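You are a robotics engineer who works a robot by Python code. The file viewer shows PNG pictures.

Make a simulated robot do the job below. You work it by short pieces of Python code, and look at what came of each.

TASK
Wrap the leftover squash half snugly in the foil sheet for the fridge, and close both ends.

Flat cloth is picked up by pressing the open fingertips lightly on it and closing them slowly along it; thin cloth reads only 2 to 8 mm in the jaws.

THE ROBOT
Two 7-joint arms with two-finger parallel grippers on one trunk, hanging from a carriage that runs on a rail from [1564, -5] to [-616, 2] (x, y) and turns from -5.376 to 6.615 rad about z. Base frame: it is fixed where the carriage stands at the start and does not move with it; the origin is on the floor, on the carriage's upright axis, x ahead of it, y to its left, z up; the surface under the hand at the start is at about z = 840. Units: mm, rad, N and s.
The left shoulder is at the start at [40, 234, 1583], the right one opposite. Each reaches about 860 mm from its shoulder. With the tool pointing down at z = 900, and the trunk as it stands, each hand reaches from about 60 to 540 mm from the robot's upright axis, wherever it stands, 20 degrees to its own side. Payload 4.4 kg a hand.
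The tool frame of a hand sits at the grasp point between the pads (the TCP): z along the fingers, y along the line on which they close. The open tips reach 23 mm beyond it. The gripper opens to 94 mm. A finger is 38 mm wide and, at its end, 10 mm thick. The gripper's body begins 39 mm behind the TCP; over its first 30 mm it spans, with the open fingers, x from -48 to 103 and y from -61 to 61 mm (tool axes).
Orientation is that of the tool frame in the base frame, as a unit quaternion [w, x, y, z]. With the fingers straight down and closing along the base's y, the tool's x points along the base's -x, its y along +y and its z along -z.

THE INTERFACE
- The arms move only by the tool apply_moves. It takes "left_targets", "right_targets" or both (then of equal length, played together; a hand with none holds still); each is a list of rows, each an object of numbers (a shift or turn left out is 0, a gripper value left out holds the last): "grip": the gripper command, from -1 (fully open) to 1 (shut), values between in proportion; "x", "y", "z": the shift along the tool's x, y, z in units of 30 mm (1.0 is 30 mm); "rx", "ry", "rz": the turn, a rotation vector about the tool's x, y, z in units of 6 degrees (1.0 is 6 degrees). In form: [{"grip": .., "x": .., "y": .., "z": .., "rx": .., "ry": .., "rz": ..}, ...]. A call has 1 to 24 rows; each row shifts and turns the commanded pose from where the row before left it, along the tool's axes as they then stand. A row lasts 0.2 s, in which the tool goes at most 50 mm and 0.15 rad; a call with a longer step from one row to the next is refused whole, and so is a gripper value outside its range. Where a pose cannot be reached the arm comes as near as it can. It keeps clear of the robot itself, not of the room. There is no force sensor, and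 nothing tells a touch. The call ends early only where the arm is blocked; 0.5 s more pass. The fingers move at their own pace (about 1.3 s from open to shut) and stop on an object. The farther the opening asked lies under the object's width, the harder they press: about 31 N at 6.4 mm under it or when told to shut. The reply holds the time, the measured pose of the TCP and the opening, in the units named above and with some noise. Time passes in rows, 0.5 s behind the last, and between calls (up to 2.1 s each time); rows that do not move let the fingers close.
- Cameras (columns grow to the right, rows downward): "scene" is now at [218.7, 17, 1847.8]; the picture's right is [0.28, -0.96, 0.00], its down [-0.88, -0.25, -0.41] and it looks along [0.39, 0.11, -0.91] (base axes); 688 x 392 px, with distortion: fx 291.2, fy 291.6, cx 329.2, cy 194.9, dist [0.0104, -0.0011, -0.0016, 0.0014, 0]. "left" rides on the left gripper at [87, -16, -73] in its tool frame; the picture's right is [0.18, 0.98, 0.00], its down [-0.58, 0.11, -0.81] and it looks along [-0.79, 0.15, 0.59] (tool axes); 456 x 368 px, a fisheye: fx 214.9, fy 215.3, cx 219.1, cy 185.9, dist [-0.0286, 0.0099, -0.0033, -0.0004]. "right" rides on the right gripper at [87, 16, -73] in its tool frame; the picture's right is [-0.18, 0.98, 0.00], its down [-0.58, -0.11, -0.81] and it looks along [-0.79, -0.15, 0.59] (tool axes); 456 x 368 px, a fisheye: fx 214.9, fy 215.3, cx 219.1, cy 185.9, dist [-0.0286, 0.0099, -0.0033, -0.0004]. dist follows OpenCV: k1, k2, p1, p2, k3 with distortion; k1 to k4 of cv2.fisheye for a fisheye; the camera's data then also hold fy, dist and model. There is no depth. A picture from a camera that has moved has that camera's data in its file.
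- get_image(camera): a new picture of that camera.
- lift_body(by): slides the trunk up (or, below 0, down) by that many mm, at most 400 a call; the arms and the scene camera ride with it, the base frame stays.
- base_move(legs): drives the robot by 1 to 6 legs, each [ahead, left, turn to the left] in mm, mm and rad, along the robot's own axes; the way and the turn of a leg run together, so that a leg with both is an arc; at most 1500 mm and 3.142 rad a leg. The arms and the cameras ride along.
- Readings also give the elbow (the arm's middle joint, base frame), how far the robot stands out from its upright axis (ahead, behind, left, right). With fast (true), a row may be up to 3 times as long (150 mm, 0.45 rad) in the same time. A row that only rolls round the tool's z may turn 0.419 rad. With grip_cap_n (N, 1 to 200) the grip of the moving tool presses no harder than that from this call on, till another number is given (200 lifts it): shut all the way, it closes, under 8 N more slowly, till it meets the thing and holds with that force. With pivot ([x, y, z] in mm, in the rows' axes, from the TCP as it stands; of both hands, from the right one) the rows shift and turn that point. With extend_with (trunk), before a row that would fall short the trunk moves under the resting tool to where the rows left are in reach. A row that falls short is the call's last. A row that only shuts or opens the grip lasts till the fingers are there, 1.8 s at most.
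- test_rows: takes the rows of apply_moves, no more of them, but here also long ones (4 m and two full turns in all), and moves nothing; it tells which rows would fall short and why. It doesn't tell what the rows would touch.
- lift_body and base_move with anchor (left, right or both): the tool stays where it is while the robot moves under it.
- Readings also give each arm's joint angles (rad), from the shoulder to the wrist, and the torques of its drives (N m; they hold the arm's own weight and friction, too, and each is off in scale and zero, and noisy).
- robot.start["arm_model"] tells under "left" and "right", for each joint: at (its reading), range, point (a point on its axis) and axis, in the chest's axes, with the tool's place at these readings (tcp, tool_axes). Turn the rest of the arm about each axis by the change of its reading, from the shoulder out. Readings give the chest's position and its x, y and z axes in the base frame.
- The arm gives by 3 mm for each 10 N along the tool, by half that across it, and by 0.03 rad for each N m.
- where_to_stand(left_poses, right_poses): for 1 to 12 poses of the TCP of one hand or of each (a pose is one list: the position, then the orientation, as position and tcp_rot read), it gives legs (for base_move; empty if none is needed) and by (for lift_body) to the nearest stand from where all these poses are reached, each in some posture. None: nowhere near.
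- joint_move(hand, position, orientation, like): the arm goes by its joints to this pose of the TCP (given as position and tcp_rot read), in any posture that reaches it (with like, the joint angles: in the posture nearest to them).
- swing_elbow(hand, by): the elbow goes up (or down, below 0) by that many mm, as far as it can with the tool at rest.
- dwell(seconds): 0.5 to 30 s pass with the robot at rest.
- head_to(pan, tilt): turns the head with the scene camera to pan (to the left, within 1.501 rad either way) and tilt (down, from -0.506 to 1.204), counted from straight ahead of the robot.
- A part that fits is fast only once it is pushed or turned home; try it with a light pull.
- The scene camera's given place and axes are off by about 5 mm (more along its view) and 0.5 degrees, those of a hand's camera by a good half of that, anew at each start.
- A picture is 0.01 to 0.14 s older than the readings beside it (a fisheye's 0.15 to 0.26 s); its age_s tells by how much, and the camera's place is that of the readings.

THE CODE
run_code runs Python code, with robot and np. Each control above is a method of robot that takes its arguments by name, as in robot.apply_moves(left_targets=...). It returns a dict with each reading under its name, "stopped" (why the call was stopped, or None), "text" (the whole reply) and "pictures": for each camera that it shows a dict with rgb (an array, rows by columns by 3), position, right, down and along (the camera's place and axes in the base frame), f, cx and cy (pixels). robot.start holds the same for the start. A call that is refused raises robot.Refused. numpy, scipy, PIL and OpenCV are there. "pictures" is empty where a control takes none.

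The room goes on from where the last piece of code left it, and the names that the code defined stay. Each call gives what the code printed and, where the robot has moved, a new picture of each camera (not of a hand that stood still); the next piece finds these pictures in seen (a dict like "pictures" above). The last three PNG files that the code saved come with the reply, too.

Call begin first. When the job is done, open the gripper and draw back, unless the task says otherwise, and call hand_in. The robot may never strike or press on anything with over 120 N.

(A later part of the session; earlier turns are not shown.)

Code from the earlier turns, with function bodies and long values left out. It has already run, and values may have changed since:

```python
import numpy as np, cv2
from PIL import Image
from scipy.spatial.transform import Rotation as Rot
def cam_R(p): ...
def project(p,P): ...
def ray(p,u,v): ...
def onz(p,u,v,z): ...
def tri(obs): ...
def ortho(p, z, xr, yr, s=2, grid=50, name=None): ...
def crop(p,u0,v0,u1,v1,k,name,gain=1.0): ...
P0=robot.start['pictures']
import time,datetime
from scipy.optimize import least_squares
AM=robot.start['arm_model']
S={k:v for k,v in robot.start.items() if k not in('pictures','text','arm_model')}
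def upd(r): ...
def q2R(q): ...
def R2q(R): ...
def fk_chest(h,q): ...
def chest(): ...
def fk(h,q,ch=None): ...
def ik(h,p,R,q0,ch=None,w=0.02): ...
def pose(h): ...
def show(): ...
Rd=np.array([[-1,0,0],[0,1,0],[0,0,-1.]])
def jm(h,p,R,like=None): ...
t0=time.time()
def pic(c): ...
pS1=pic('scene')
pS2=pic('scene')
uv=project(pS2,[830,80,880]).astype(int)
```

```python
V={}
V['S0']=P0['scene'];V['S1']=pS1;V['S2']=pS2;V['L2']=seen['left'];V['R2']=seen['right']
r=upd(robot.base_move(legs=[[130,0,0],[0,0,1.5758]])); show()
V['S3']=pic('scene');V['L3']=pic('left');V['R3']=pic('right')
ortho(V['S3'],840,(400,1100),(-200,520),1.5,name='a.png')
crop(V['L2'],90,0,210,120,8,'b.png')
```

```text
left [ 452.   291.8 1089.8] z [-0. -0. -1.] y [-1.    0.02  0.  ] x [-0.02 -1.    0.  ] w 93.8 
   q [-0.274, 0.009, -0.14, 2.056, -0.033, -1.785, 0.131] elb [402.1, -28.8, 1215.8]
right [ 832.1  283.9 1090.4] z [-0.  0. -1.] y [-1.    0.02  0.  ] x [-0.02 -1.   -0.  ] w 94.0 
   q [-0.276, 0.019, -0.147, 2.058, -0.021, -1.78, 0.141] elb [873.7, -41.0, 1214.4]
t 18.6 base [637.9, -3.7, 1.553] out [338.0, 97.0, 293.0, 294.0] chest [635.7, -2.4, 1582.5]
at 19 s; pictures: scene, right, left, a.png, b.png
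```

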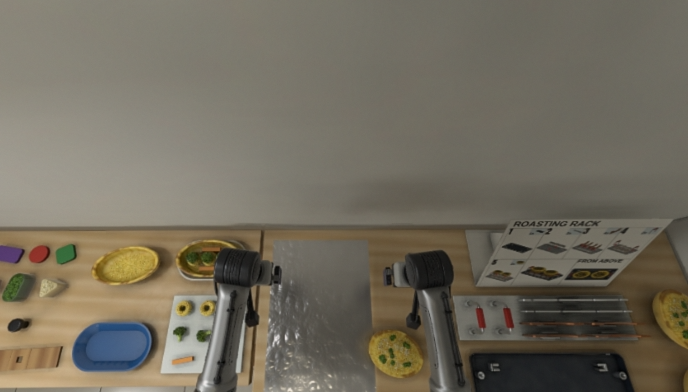

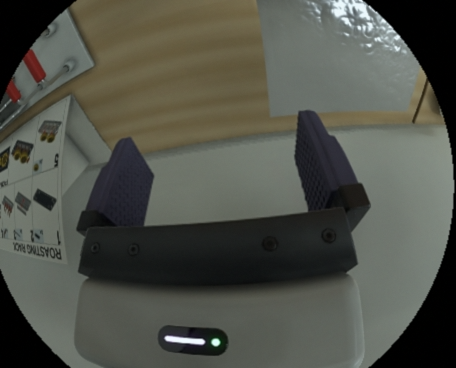

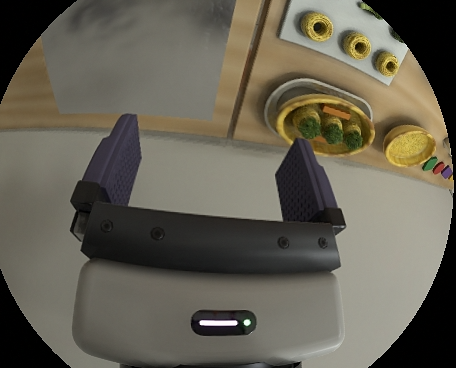

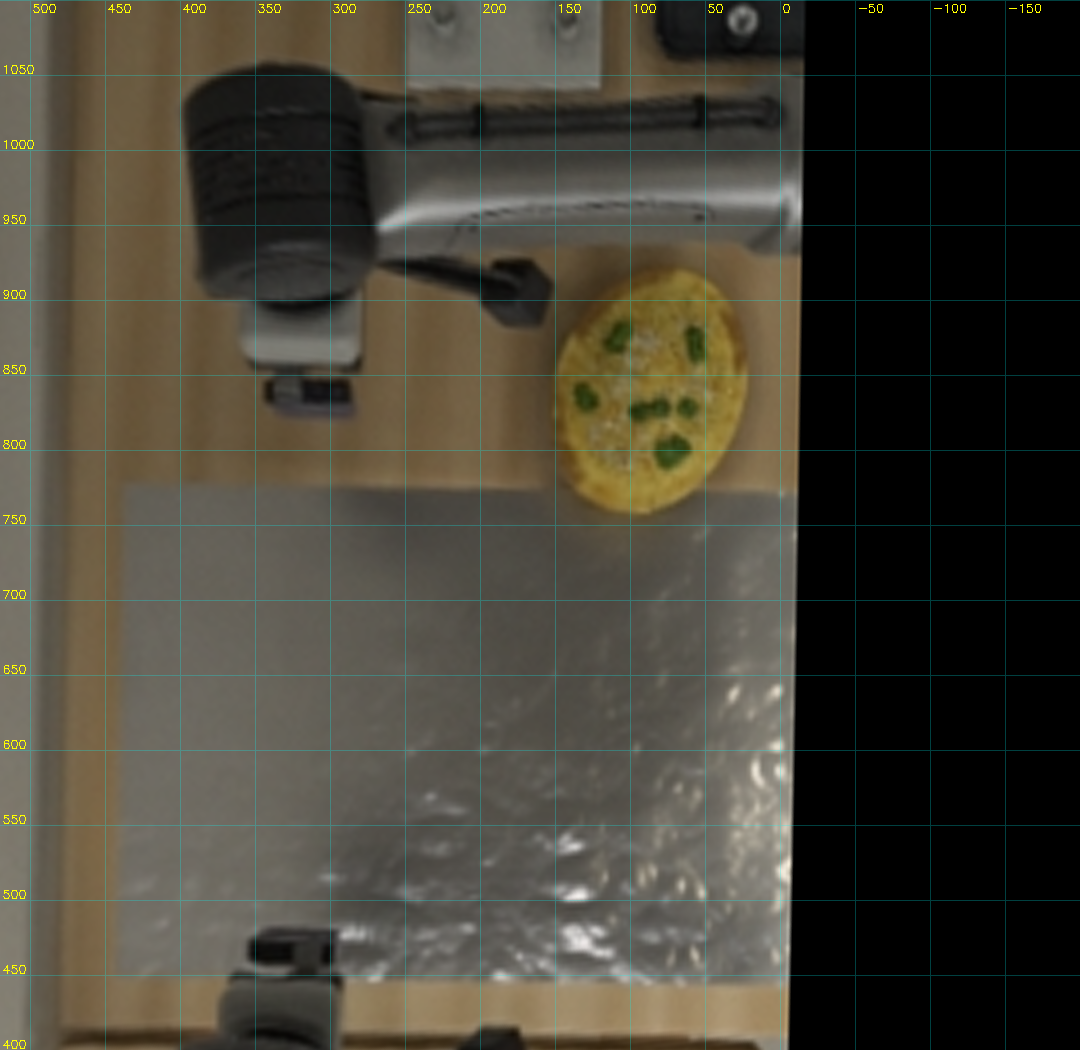

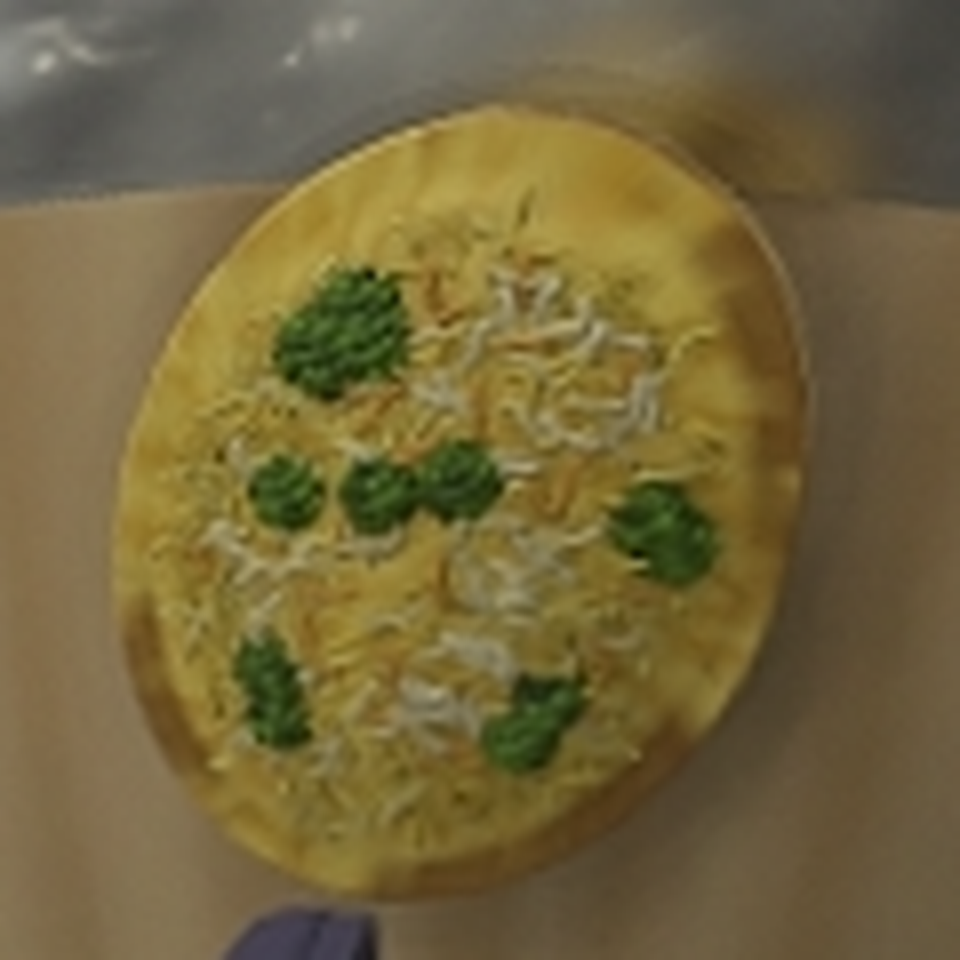

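```python
from scipy.spatial.transform import Slerp
def greens(p,c,rad):
    im=p['rgb'].astype(float); g=(im[...,1]-im[...,0]*1.05>4)&(im[...,1]>im[...,2]*1.4)
    uv=project(p,c); yy,xx=np.mgrid[:im.shape[0],:im.shape[1]]
    g&=np.hypot(xx-uv[0],yy-uv[1])<rad
    n,l,st,ce=cv2.connectedComponentsWithStats(g.astype(np.uint8))
    return [(ce[i],st[i,4]) for i in range(1,n) if st[i,4]>1]
for k in ['S0','S2','S3','L2']:
    print(k,[(onz(V[k],*c,900).round()[:2],a) for c,a in greens(V[k],[825,85,890],30 if k[0]=='S' else 50)])
def nearest(k,P):
    gs=greens(V[k],[825,85,890],30 if k[0]=='S' else 50); uv=project(V[k],P); return min(gs,key=lambda g:np.linalg.norm(g[0]-uv))[0]
for P in ([787,74,900],[856,58,900],[860,107,900],[822,126,900]):
    print(tri([(V[k],*nearest(k,P)) for k in ['S0','S2','S3','L2']]))
CMD={}; GR={'left':-1.,'right':-1.}
def sync(h=None):
    for k in ([h] if h else ['left','right']): CMD[k]=pose(k)
def mkrows(h,wps,ns):
    p,R=CMD[h]; g=GR[h]; rows=[]; poses=[]
    for (P,RR,G),n in zip(wps,ns):
        P=p if P is None else np.array(P,float); RR=R if RR is None else RR; G=g if G is None else G
        p0,R0,g0=p,R,g; rv=Rot.from_matrix(R0.T@RR).as_rotvec()
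        for i in range(1,n+1):
            pn=p0+(P-p0)*i/n; Rn=R0@Rot.from_rotvec(rv*i/n).as_matrix(); gn=g0+(G-g0)*i/n
            d=R.T@(pn-p)/30; a=np.degrees(Rot.from_matrix(R.T@Rn).as_rotvec())/6
            rows.append(dict(x=float(d[0]),y=float(d[1]),z=float(d[2]),rx=float(a[0]),ry=float(a[1]),rz=float(a[2]),grip=float(np.clip(gn,-1,1))))
            p,R,g=pn,Rn,gn; poses.append((p,R,g))
    return rows,poses
def nsteps(h,wps,v,w,gv):
    p,R=CMD[h]; g=GR[h]; out=[]
    for P,RR,G in wps:
        P=p if P is None else np.array(P,float); RR=R if RR is None else RR; G=g if G is None else G
        out.append(max(1,int(np.ceil(max(np.linalg.norm(P-p)/v,Rot.from_matrix(R.T@RR).magnitude()/w,abs(G-g)/gv)-1e-6)))); p,R,g=P,RR,G
    return out
def go(left=None,right=None,v=25,w=0.1,gv=2.1,test=False,quiet=False,**kw):
    W={h:[tuple(x)+(None,)*(3-len(x)) for x in ww] for h,ww in(('left',left),('right',right)) if ww}
    ns=np.max([nsteps(h,W[h],v,w,gv) for h in W],0)
    RP={h:mkrows(h,W[h],ns) for h in W}; N=int(sum(ns))
    if test:
        ns1=[1]*len(ns); RP={h:mkrows(h,W[h],ns1) for h in W}
        r=robot.test_rows(**{h+'_targets':RP[h][0][:24] for h in W}); print(r['text']); return r
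    for i in range(0,N,24):
        r=upd(robot.apply_moves(**{h+'_targets':RP[h][0][i:i+24] for h in W},**kw))
        for h in W:
            p,R,g=RP[h][1][min(i+24,N)-1]; CMD[h]=(p,R); GR[h]=g
        if r.get('stopped'):
            print(r['text']); 
            for h in W: sync(h)
            return r
    if not quiet:
        for h in W:
            p,R=pose(h); print(h,'at',p,'err',(p-CMD[h][0]).round(1),'rot err',np.degrees(Rot.from_matrix(R@CMD[h][1].T).as_rotvec()).round(1),'w',S[h+'_grip_width'])
    return r
def gw(wmm): return 1-2*wmm/94.
def Rzx(z,x):
    z=np.array(z,float); z/=np.linalg.norm(z); x=np.array(x,float); x=x-z*(x@z); x/=np.linalg.norm(x); return np.stack([x,np.cross(z,x),z],1)
def rot(ax,deg): 
    a={'x':[1,0,0],'y':[0,1,0],'z':[0,0,1]}[ax] if isinstance(ax,str) else np.array(ax)/np.linalg.norm(ax)
    return Rot.from_rotvec(np.radians(deg)*np.array(a,float)).as_matrix()
sync()
```

```text
S0 [(array([788.,  69.]), np.int32(8))]
S2 [(array([859., 106.]), np.int32(4)), (array([853.,  58.]), np.int32(6)), (array([822., 126.]), np.int32(3)), (array([812.,  94.]), np.int32(2)), (array([814.,  81.]), np.int32(4)), (array([814.,  64.]), np.int32(2)), (array([787.,  73.]), np.int32(18))]
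S3 [(array([823., 135.]), np.int32(8)), (array([862., 113.]), np.int32(11)), (array([815., 101.]), np.int32(6)), (array([816.,  89.]), np.int32(5)), (array([789.,  81.]), np.int32(26)), (array([817.,  71.]), np.int32(5)), (array([857.,  66.]), np.int32(16))]
L2 [(array([789.,  78.]), np.int32(166)), (array([817.,  67.]), np.int32(54)), (array([816.,  91.]), np.int32(125)), (array([822., 132.]), np.int32(97)), (array([857.,  63.]), np.int32(69)), (array([861., 111.]), np.int32(78))]
(array([790.123,  74.317, 892.358]), [array([-1.5,  0.3]), array([-0.3, -1. ]), array([0.2, 2.2]), array([-0.5, -0.6])])
(array([857.745,  60.113, 851.754]), [array([ 5.2, -7.8]), array([0.1, 0.7]), array([-3.6, -0.6]), array([  9. , -13.4])])
(array([875.924,  97.164, 814.01 ]), [array([-3.4, -8.6]), array([ 5.3, -1.4]), array([-1.6,  2.4]), array([  3.6, -15.8])])
(array([837.009, 114.909, 830.691]), [array([-9.7, -4. ]), array([ 6.2, -2.3]), array([0.7, 5.1]), array([-3.5, -8.1])])
at 19 s; pictures: none, as the robot has not moved
```

```python
ims=[ortho(V[k],892,(720,930),(0,180),3,grid=20) for k in ['S2','S3','L2']]
Image.fromarray(np.hstack(ims)).save('a.png')
RD=Rzx([0,0,-1],[0,-1,0])
def tilt(fwd,deg):
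    # fingers lean by deg from straight down towards the level direction fwd; camera on the rear/under side
    f=np.array([fwd[0],fwd[1],0.]); f/=np.linalg.norm(f); a=np.radians(deg)
    return Rzx(f*np.sin(a)+np.array([0,0,-np.cos(a)]), -f*np.cos(a)+np.array([0,0,-np.sin(a)]))
for h,p,R in [('right',[825,-50,930],tilt([0,1],35)),('right',[960,60,930],tilt([-1,0.2],35)),('left',[690,110,915],tilt([1,-0.2],40)),('left',[607,-90,863],RD),('right',[700,-90,863],RD),('left',[540,400,863],RD)]:
    q,e1,e2=ik(h,np.array(p,float),R,np.array(S[h+'_joint angles']))
    print(h,p,q.round(2),round(e1,1),round(e2,3),fk(h,q)[2][3].round(),fk(h,q)[2][5].round())
```

```text
right [825, -50, 930] [-0.68  0.53 -1.    1.52 -1.31 -0.86  1.97] 0.0 0.0 [1035. -169. 1312.] [ 825. -143. 1063.]
right [960, 60, 930] [-0.69  0.19  0.29  1.53  1.08 -1.15 -2.11] 0.0 0.0 [ 947. -178. 1281.] [1051.   42. 1063.]
left [690, 110, 915] [-0.29  0.12 -0.79  1.38  0.66 -0.78 -1.39] 0.0 0.0 [ 376.  -43. 1217.] [ 588.  130. 1039.]
left [607, -90, 863] [-0.78 -0.16 -0.4   1.23 -0.69 -0.64  0.79] 0.0 0.0 [ 469. -198. 1301.] [ 607.  -90. 1025.]
right [700, -90, 863] [-0.82 -0.13 -0.32  1.3  -0.58 -0.61  0.61] 0.0 0.0 [ 809. -215. 1307.] [ 700.  -90. 1025.]
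left [540, 400, 863] [ 0.24 -0.14 -0.18  0.73 -0.11 -0.99  0.29] 0.0 0.0 [ 463.  157. 1230.] [ 540.  400. 1025.]
at 19 s; pictures: a.png
```

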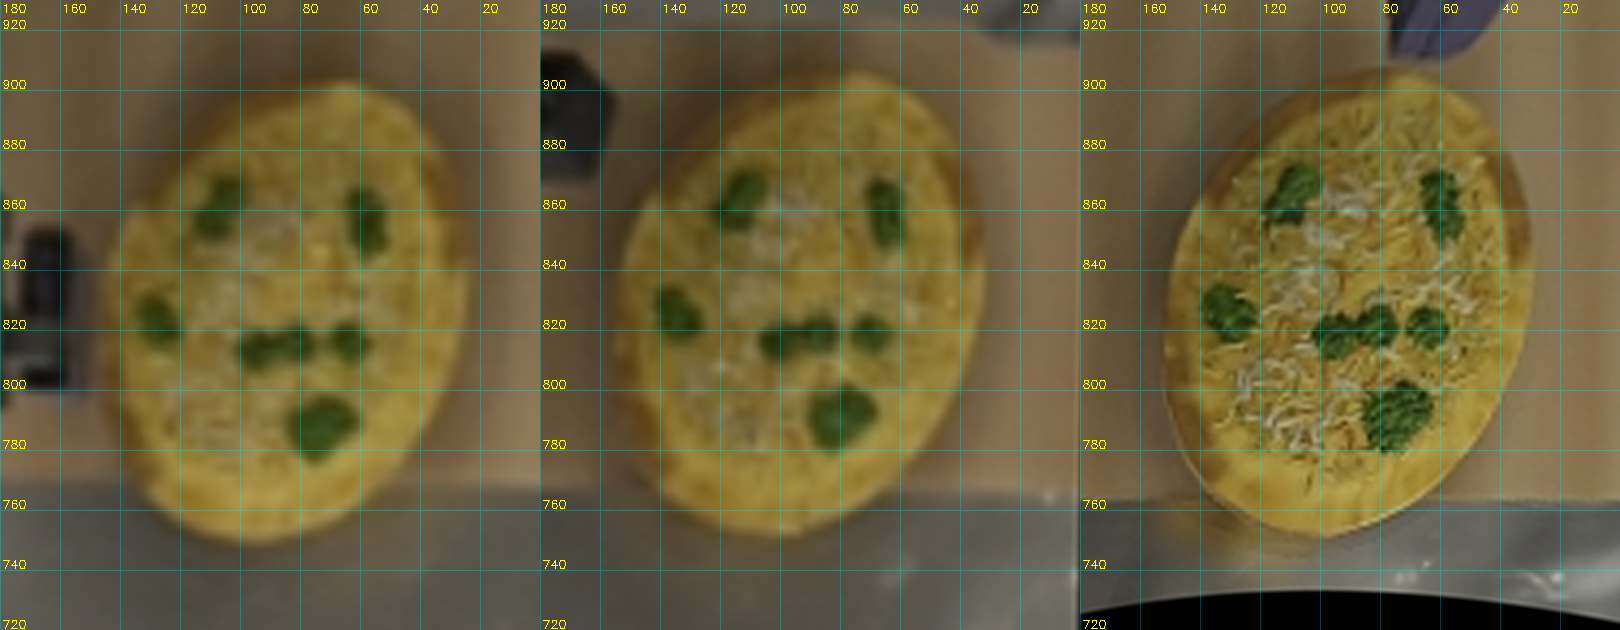

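```python
def gpts(R,p,wd=94):
    pts=[[x,y,23] for x in(-19,19) for y in(-wd/2-10,wd/2+10)]+[[x,y,z] for x in(-48,30) for y in(-61,61) for z in(-39,-69)]+[[103,y,z] for y in(-35,35) for z in(-55,-95)]
    return np.array(pts)@R.T+np.array(p)
RL=tilt([1,-0.3],42); RR_=tilt([0.3,1],42)
print(gpts(RL,[690,130,905])[:,2].min())
go(left=[([600,150,1030],tilt([1,-0.3],10)),([690,131,905],RL)],right=[([790,-40,1060],tilt([0.3,1],10)),([790,-40,905],RR_)],test=True)
```

```text
875.1941874932016
every row is in reach
at 19 s; pictures: scene
```

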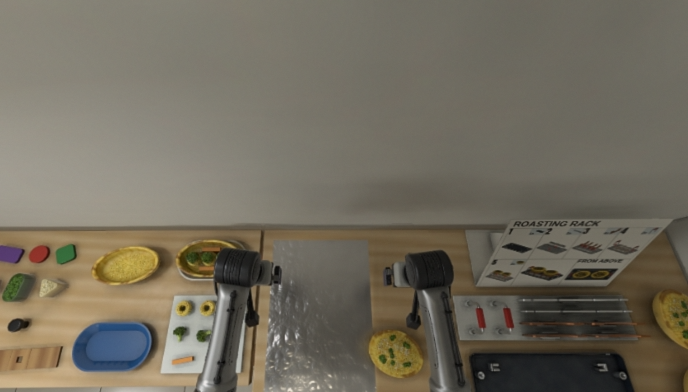

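```python
t0=time.time()
go(left=[([580,170,1020],tilt([1,-0.3],10)),([680,134,905],RL)],right=[([790,-40,1020],tilt([0.3,1],10)),([790,-40,905],RR_)],v=35)
show(); print(time.time()-t0)
V['L4']=pic('left');V['R4']=pic('right')
crop(V['L4'],100,40,340,220,5,'a.png');crop(V['R4'],100,40,340,220,5,'b.png')
```

```text
left at [679.2 132.9 904.5] err [-0.8 -1.1 -0.5] rot err [ 0.2  0.4 -0. ] w 93.8
right at [789.3 -39.1 904.1] err [-0.7  0.9 -0.9] rot err [ 0.  -0.1 -0.2] w 94.0
left [679.2 132.9 904.5] z [ 0.64 -0.19 -0.75] y [0.29 0.96 0.  ] x [-0.72  0.22 -0.66] w 93.8 
   q [-0.134, 0.188, -0.934, 1.288, 0.864, -0.757, -1.457] elb [356.3, 12.8, 1212.6]
right [789.3 -39.1 904.1] z [ 0.2   0.64 -0.74] y [-0.96  0.29 -0.  ] x [-0.22 -0.71 -0.67] w 94.0 
   q [-0.679, 0.286, -0.89, 1.295, -1.487, -0.988, 2.22] elb [951.1, -180.2, 1285.0]
t 25.7 base [637.9, -3.7, 1.551] out [266.0, 254.0, 363.0, 401.0] chest [635.8, -2.5, 1583.0]
3.180166244506836
at 26 s; pictures: scene, right, left, a.png, b.png
```

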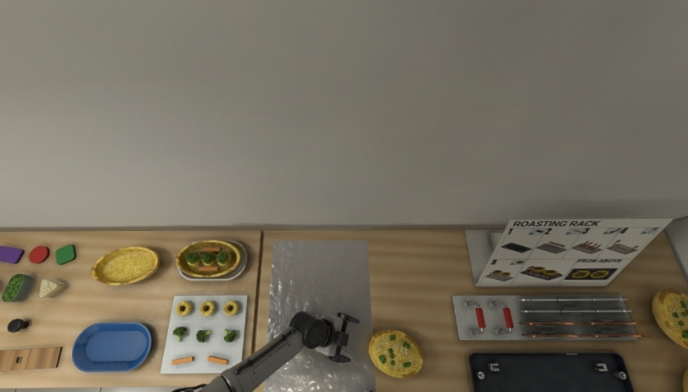

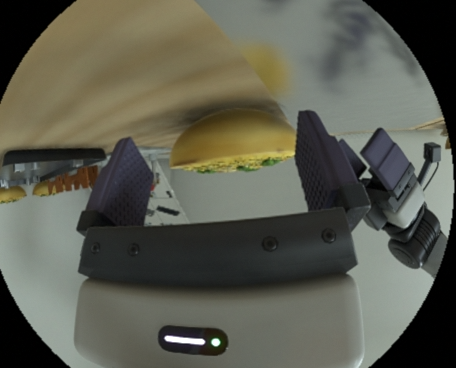

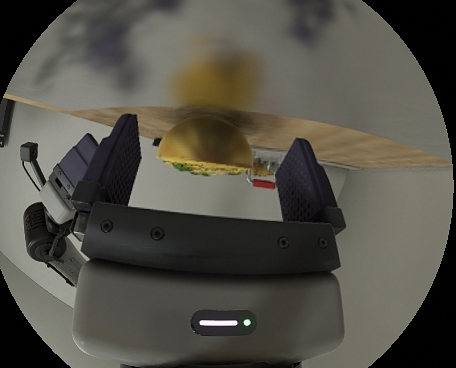

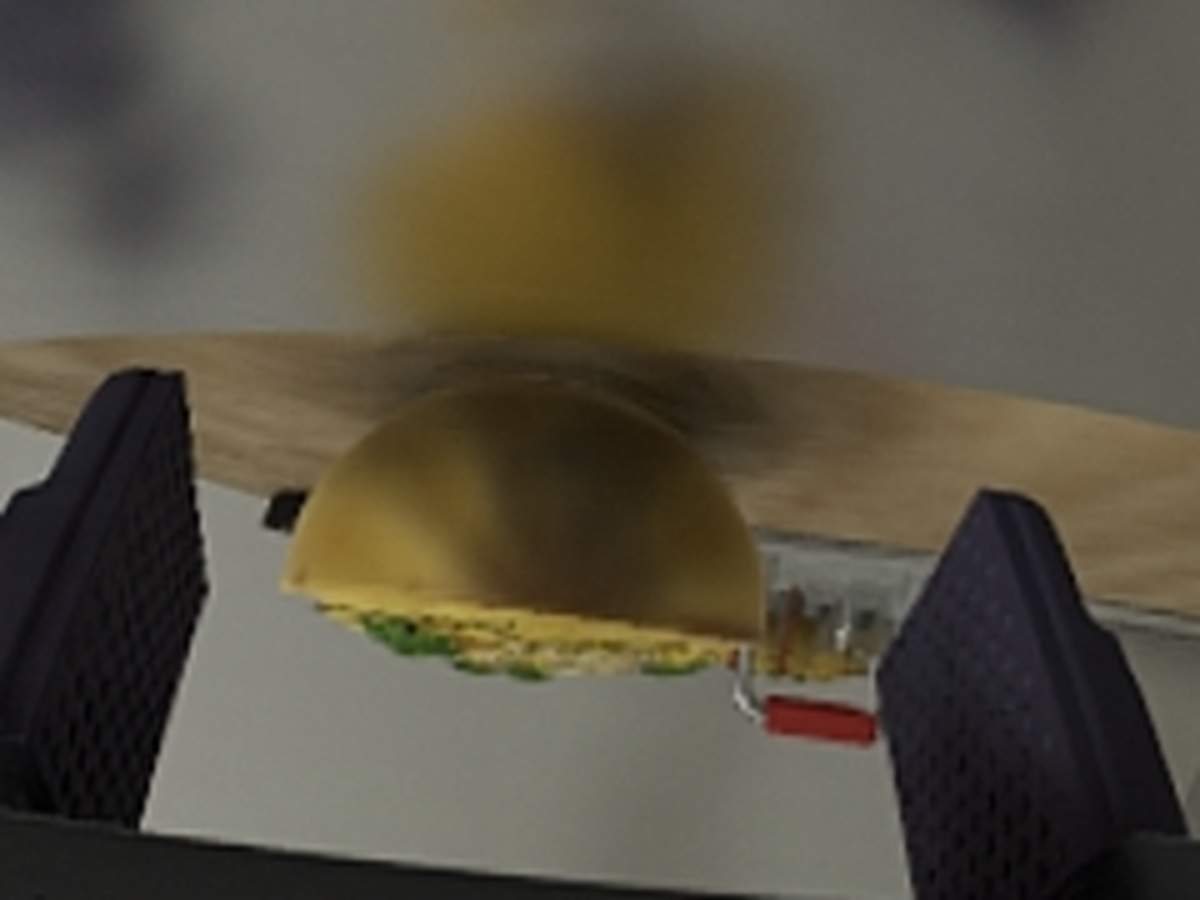

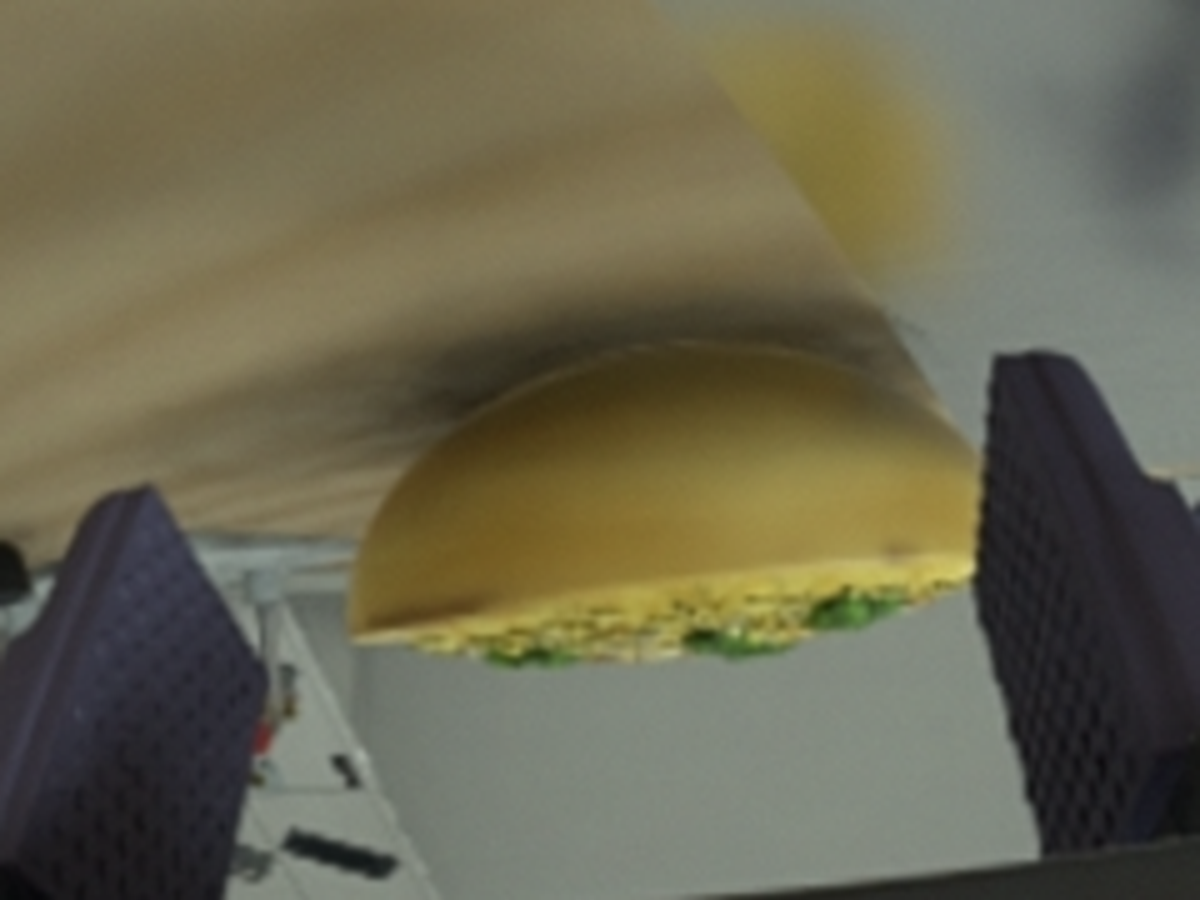

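```python
def vview(p,target,fov=70,size=(1000,750),up=(0,0,1),gain=1.0):
    a=np.array(target,float)-p['position']; a/=np.linalg.norm(a); r=np.cross(a,up); r/=np.linalg.norm(r); d=np.cross(a,r)
    f=size[0]/2/np.tan(np.radians(fov/2)); u,v=np.meshgrid(np.arange(size[0]),np.arange(size[1]))
    D=a+((u-size[0]/2)/f)[...,None]*r+((v-size[1]/2)/f)[...,None]*d
    uv=project(p,p['position']+D*100).astype(np.float32)
    im=cv2.remap(p['rgb'],uv[...,0],uv[...,1],cv2.INTER_CUBIC)
    if gain!=1: im=np.clip(im.astype(float)*gain,0,255).astype(np.uint8)
    return dict(rgb=im,position=p['position'],right=r,down=d,along=a,f=f,fy=f,cx=size[0]/2,cy=size[1]/2,dist=np.zeros(5),model='radial')
def draw(p,curves,name=None,col=(255,0,0)):
    im=p['rgb'].copy()
    for c in curves:
        uv=project(p,np.array(c,float)); ok=np.abs(uv).max(1)<5000
        if len(uv)==1: cv2.circle(im,tuple(int(x) for x in uv[0]),3,col,1)
        for i in range(len(uv)-1):
            if ok[i] and ok[i+1]: cv2.line(im,tuple(int(x) for x in uv[i]),tuple(int(x) for x in uv[i+1]),col,1,cv2.LINE_AA)
    if name: Image.fromarray(im).save(name)
    return im
def sqcurves(c,yaw,a=79,b=58.5,h=52):
    t=np.linspace(0,2*np.pi,60); s=np.linspace(0,np.pi,30); R=rot('z',yaw)
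    return [np.stack(x,1)@R.T+np.array(c) for x in([a*np.cos(t),b*np.sin(t),0*t],[a*np.cos(s),0*s,-h*np.sin(s)],[0*s,b*np.cos(s),-h*np.sin(s)])]
cur=sqcurves([829,90,892],-17)+[[[771,-104,840],[771,433,840]]]
vl=vview(V['L4'],[829,90,870],45,(1000,600),gain=1.3); vr=vview(V['R4'],[829,90,870],50,(1000,600),gain=1.3)
draw(vl,cur,'a.png');draw(vr,cur,'b.png'); print(vl['position'],vr['position'])
```

```text
[566.9 150.6 900.1] [ 740.3 -144.5  901.2]
at 26 s; pictures: a.png, b.png
```

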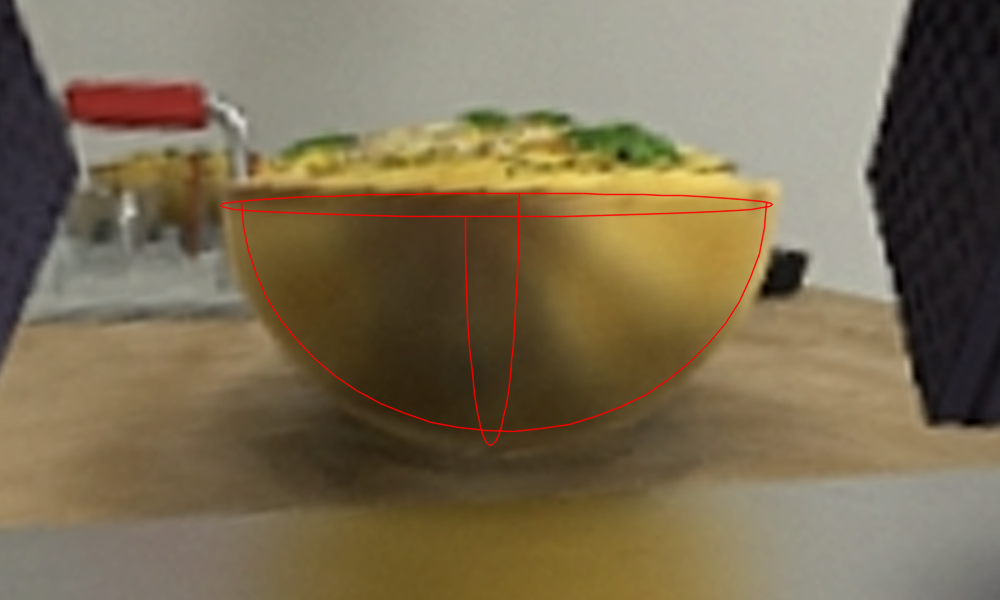

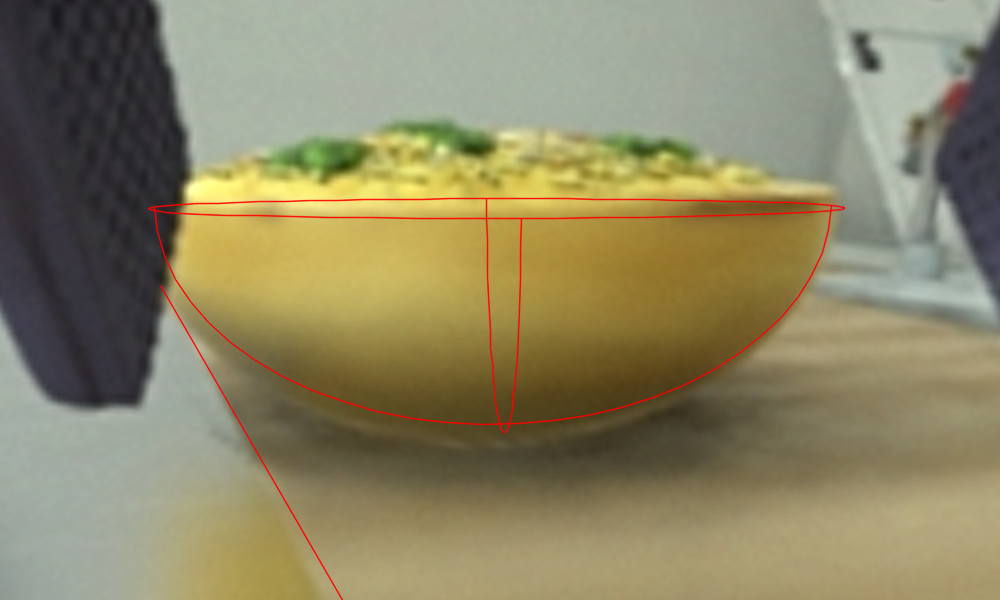

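```python
SQ=np.array([828.,89.,0]); YAW=-17
def cradle(c,yaw,s,z,th=30):
    u=rot('z',yaw)@np.array([1.,0,0]); c=np.array([c[0],c[1],z],float)
    return (c-u*s,tilt(u,th)),(c+u*s,tilt(-u,th))
g64=gw(64)
l1,r1=cradle(SQ,YAW,108,980)
go(left=[([660,140,980],None,g64),(l1[0],l1[1]),(l1[0],l1[1])],right=[([800,-40,1000],None,g64),([880,20,1010],tilt([-0.4,1],5)),(r1[0],r1[1])],v=35,w=0.13)
show()
```

```text
left at [724.  118.9 980.1] err [-0.7 -1.7  0.1] rot err [ 0.1  0.1 -0.1] w 63.8
right at [930.1  56.6 979.4] err [-1.2 -0.8 -0.6] rot err [-0.  -0.1  0.1] w 64.0
left [724.  118.9 980.1] z [ 0.48 -0.15 -0.87] y [0.29 0.96 0.  ] x [-0.83  0.26 -0.5 ] w 63.8 
   q [-0.223, 0.126, -0.962, 1.604, 0.333, -1.063, -1.025] elb [381.1, -23.1, 1214.8]
right [930.1  56.6 979.4] z [-0.48  0.14 -0.87] y [-0.29 -0.96 -0.  ] x [ 0.83 -0.25 -0.5 ] w 64.0 
   q [-0.227, 1.096, -1.269, 1.812, -0.171, -0.188, 0.312] elb [1193.3, -5.9, 1389.5]
t 30.0 base [637.9, -3.7, 1.551] out [266.0, 101.0, 328.0, 630.0] chest [635.7, -2.3, 1582.8]
at 30 s; pictures: scene, right, left
```

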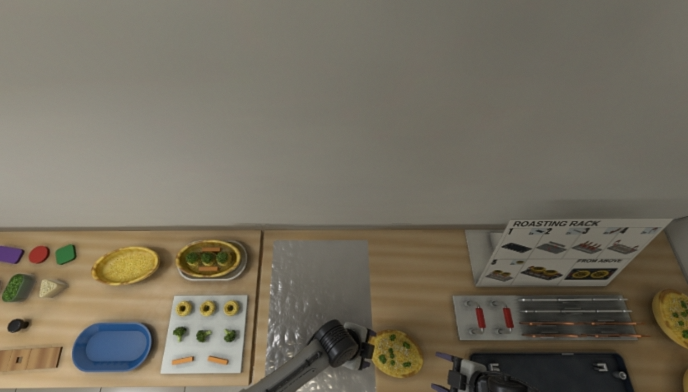

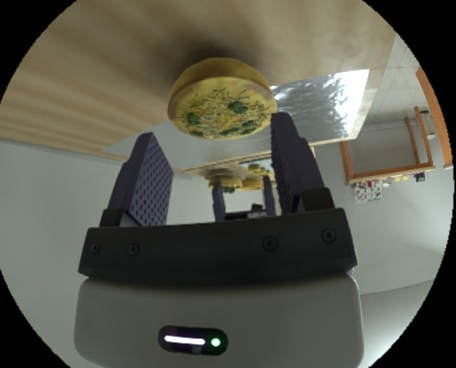

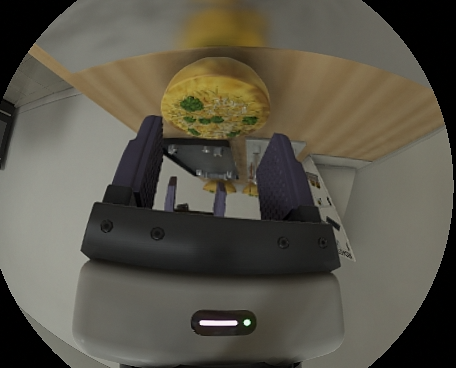

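```python
def two(imgs,name,axis=1):
    Image.fromarray(np.concatenate(imgs,axis)).save(name)
cur=sqcurves([828,89,895.5],-17,77.5,58,57)
two([draw(vview(seen[h],[828,89,885],50,(700,600),gain=1.2),cur[:1]) for h in('left','right')],'a.png')
l,r=cradle(SQ,YAW,101,980); l2,r2=cradle(SQ,YAW,101,900)
go(left=[l,l2],right=[r,r2],v=20); show()
two([draw(vview(pic(h),[828,89,885],75,(700,600),gain=1.2),cur[:1]) for h in('left','right')],'b.png')
```

```text
left at [730.7 118.  901.3] err [-0.7 -0.5  1.3] rot err [ 0.1 -0.   0. ] w 64.1
right at [924.9  60.  899.1] err [ 0.3  0.5 -0.9] rot err [ 0.1  0.  -0.1] w 64.0
left [730.7 118.  901.3] z [ 0.48 -0.14 -0.87] y [0.29 0.96 0.  ] x [-0.83  0.25 -0.5 ] w 64.1 
   q [-0.152, 0.052, -0.979, 1.257, 0.412, -0.827, -1.126] elb [406.2, 2.2, 1208.8]
right [924.9  60.  899.1] z [-0.48  0.15 -0.87] y [-0.29 -0.96 -0.  ] x [ 0.83 -0.25 -0.5 ] w 64.0 
   q [-0.175, 0.899, -1.286, 1.48, -0.166, -0.049, 0.281] elb [1144.7, -6.1, 1327.8]
t 31.4 base [637.9, -3.7, 1.551] out [266.0, 94.0, 308.0, 585.0] chest [635.6, -2.3, 1582.9]
at 31 s; pictures: scene, right, left, a.png, b.png
```

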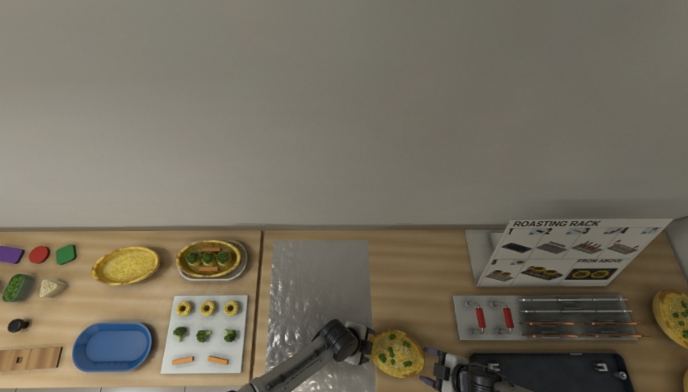

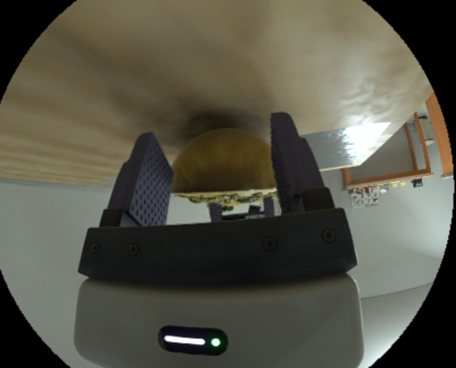

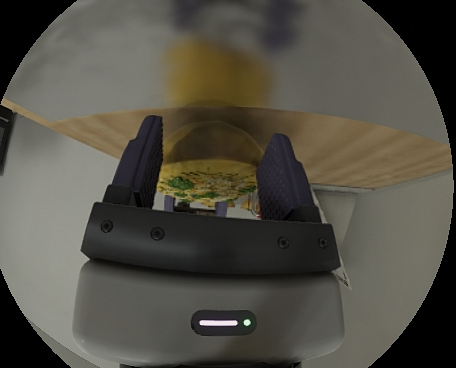

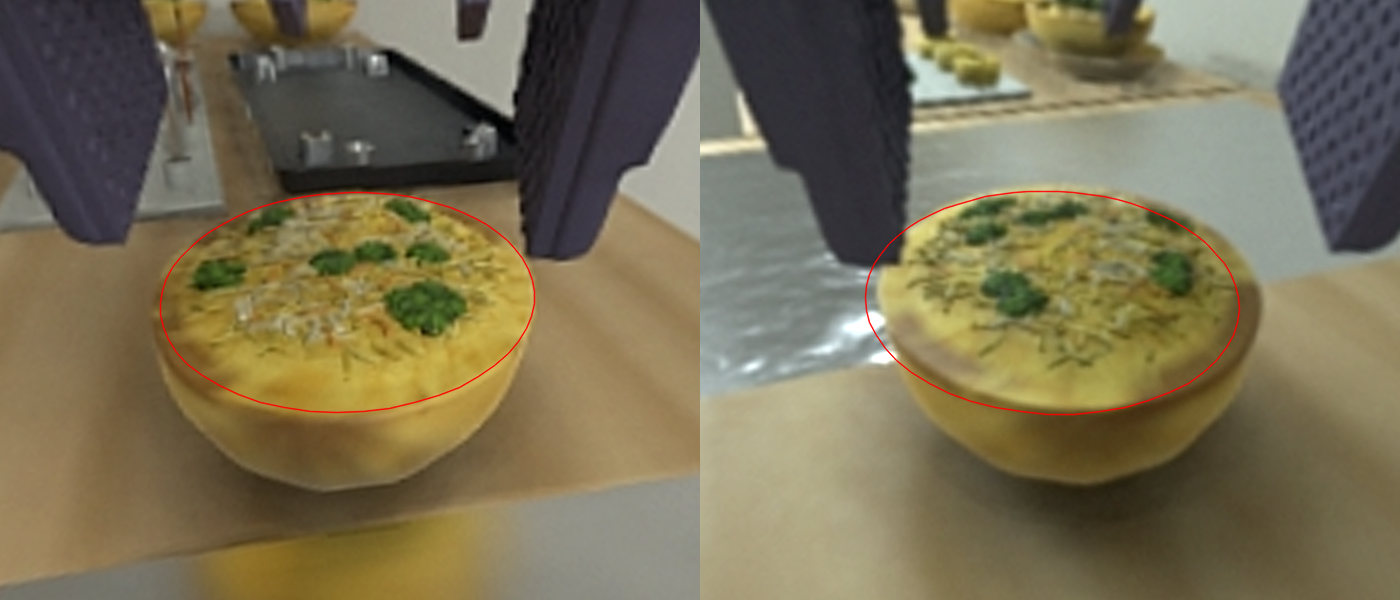

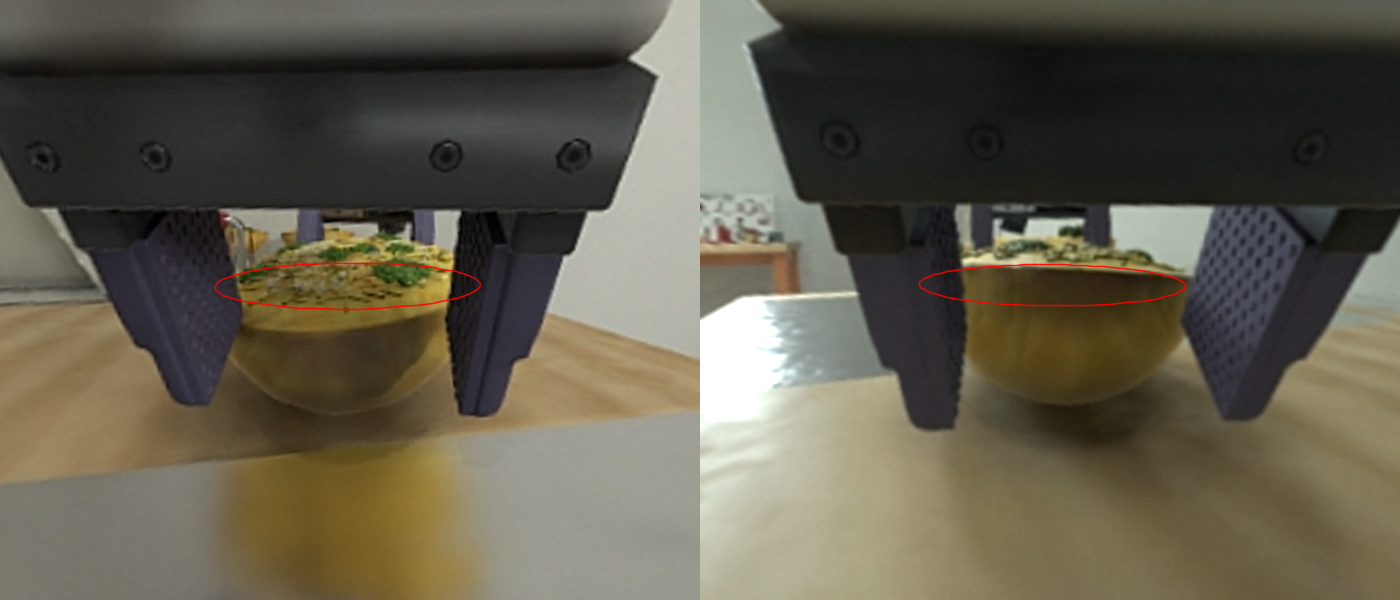

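```python
l,r=cradle(SQ,YAW,106,908); l2,r2=cradle(SQ,YAW,118,915)
go(left=[l,l2],v=6)
upd(robot.dwell(seconds=2))
V['L5']=pic('left');V['R5']=pic('right');V['S5']=pic('scene')
two([draw(vview(V[h],[828,89,885],75,(700,600),gain=1.2),cur[:1]) for h in('L5','R5')],'b.png')
two([ortho(V[k],895,(720,930),(0,180),3,grid=20) for k in ['S3','S5','L2']],'a.png')
```

```text
left at [716.4 122.  914. ] err [ 1.2 -1.5 -1. ] rot err [ 0.1  0.1 -0.1] w 63.8
at 35 s; pictures: scene, left, b.png, a.png
```

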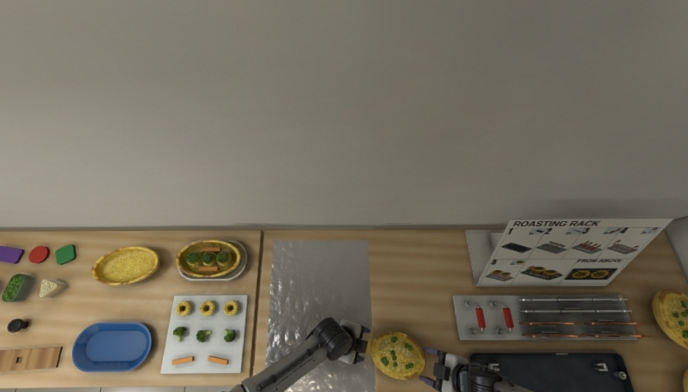

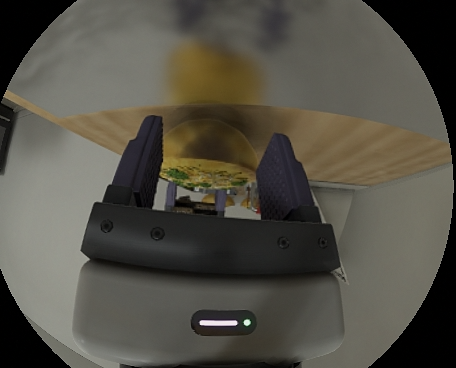

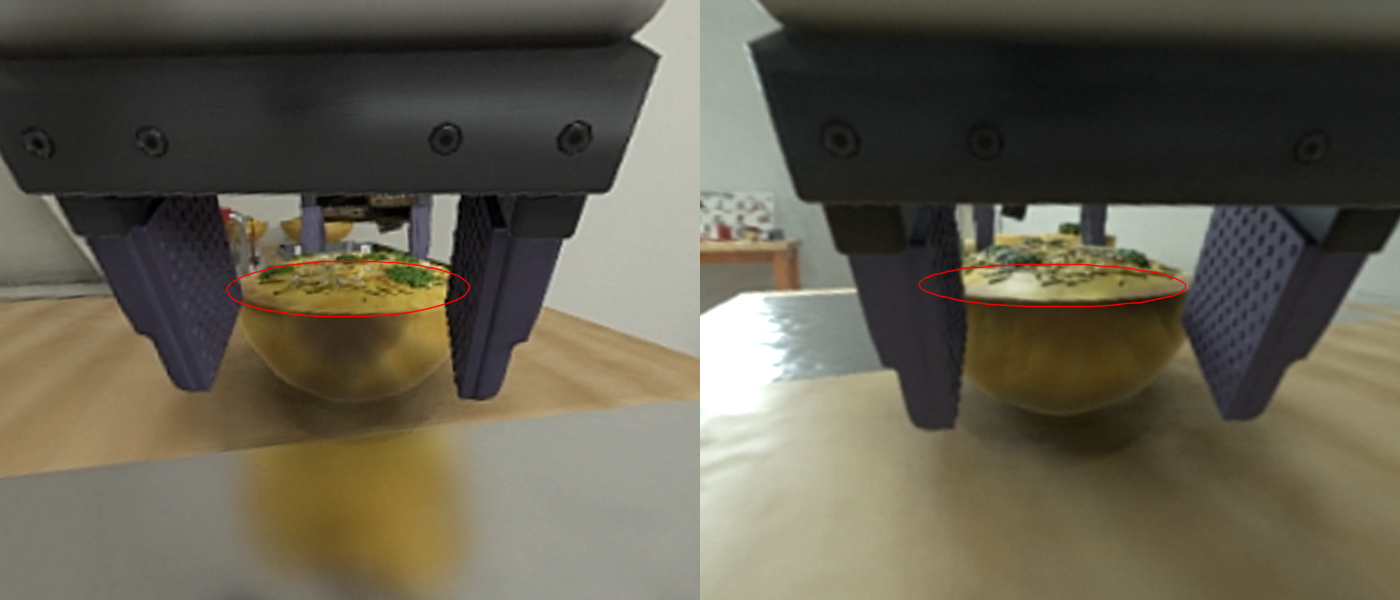

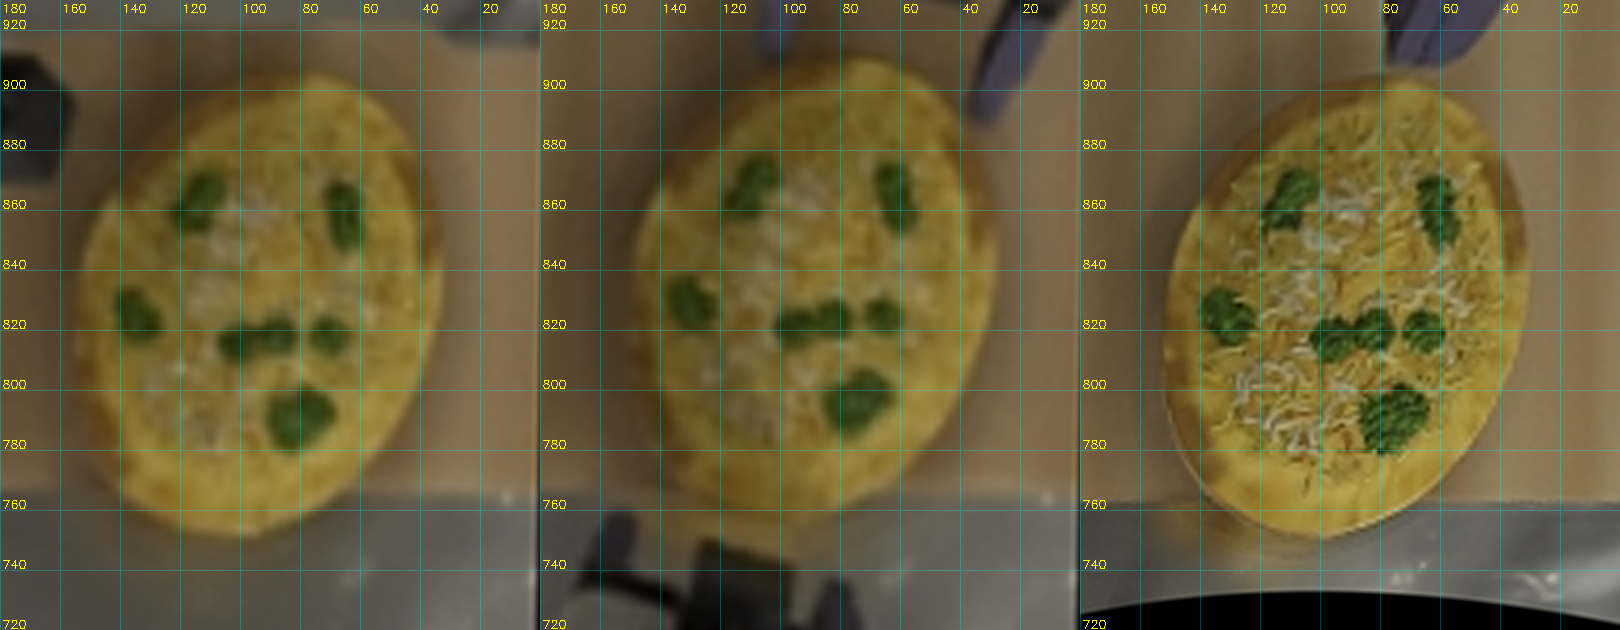

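```python
SQ=np.array([832.,88.,0])
def cr(c,yaw,s,z,sl=None):
    l,_=cradle(c,yaw,sl or s,z); _,r=cradle(c,yaw,s,z); return l,r
seq=[cr(SQ,YAW,100,896,118),cr(SQ,YAW,97,878,110),cr(SQ,YAW,86,875)]
go(left=[a for a,b in seq],right=[b for a,b in seq],v=8)
cur=sqcurves([832,88,895.5],-17,78.5,59,57)
two([draw(vview(pic(h),[832,88,880],85,(700,600),gain=1.2),cur[:1]) for h in('left','right')],'b.png')
ortho(pic('scene'),890,(700,960),(0,180),3,grid=20,name='a.png')
print(S['left_joint torques'],S['right_joint torques'])
```

```text
left at [746.8 112.5 874.6] err [-3.  -0.6 -0.4] rot err [0.  0.1 0.1] w 64.0
right at [914.8  64.3 875.2] err [0.6 1.4 0.2] rot err [-0.  -0.1  0.1] w 64.1
[-0.49, -9.05, -1.6, 6.16, 0.54, 0.18, -0.09] [0.17, 12.73, 0.16, 4.41, 0.0, 0.4, 0.12]
at 37 s; pictures: scene, right, left, b.png, a.png
```

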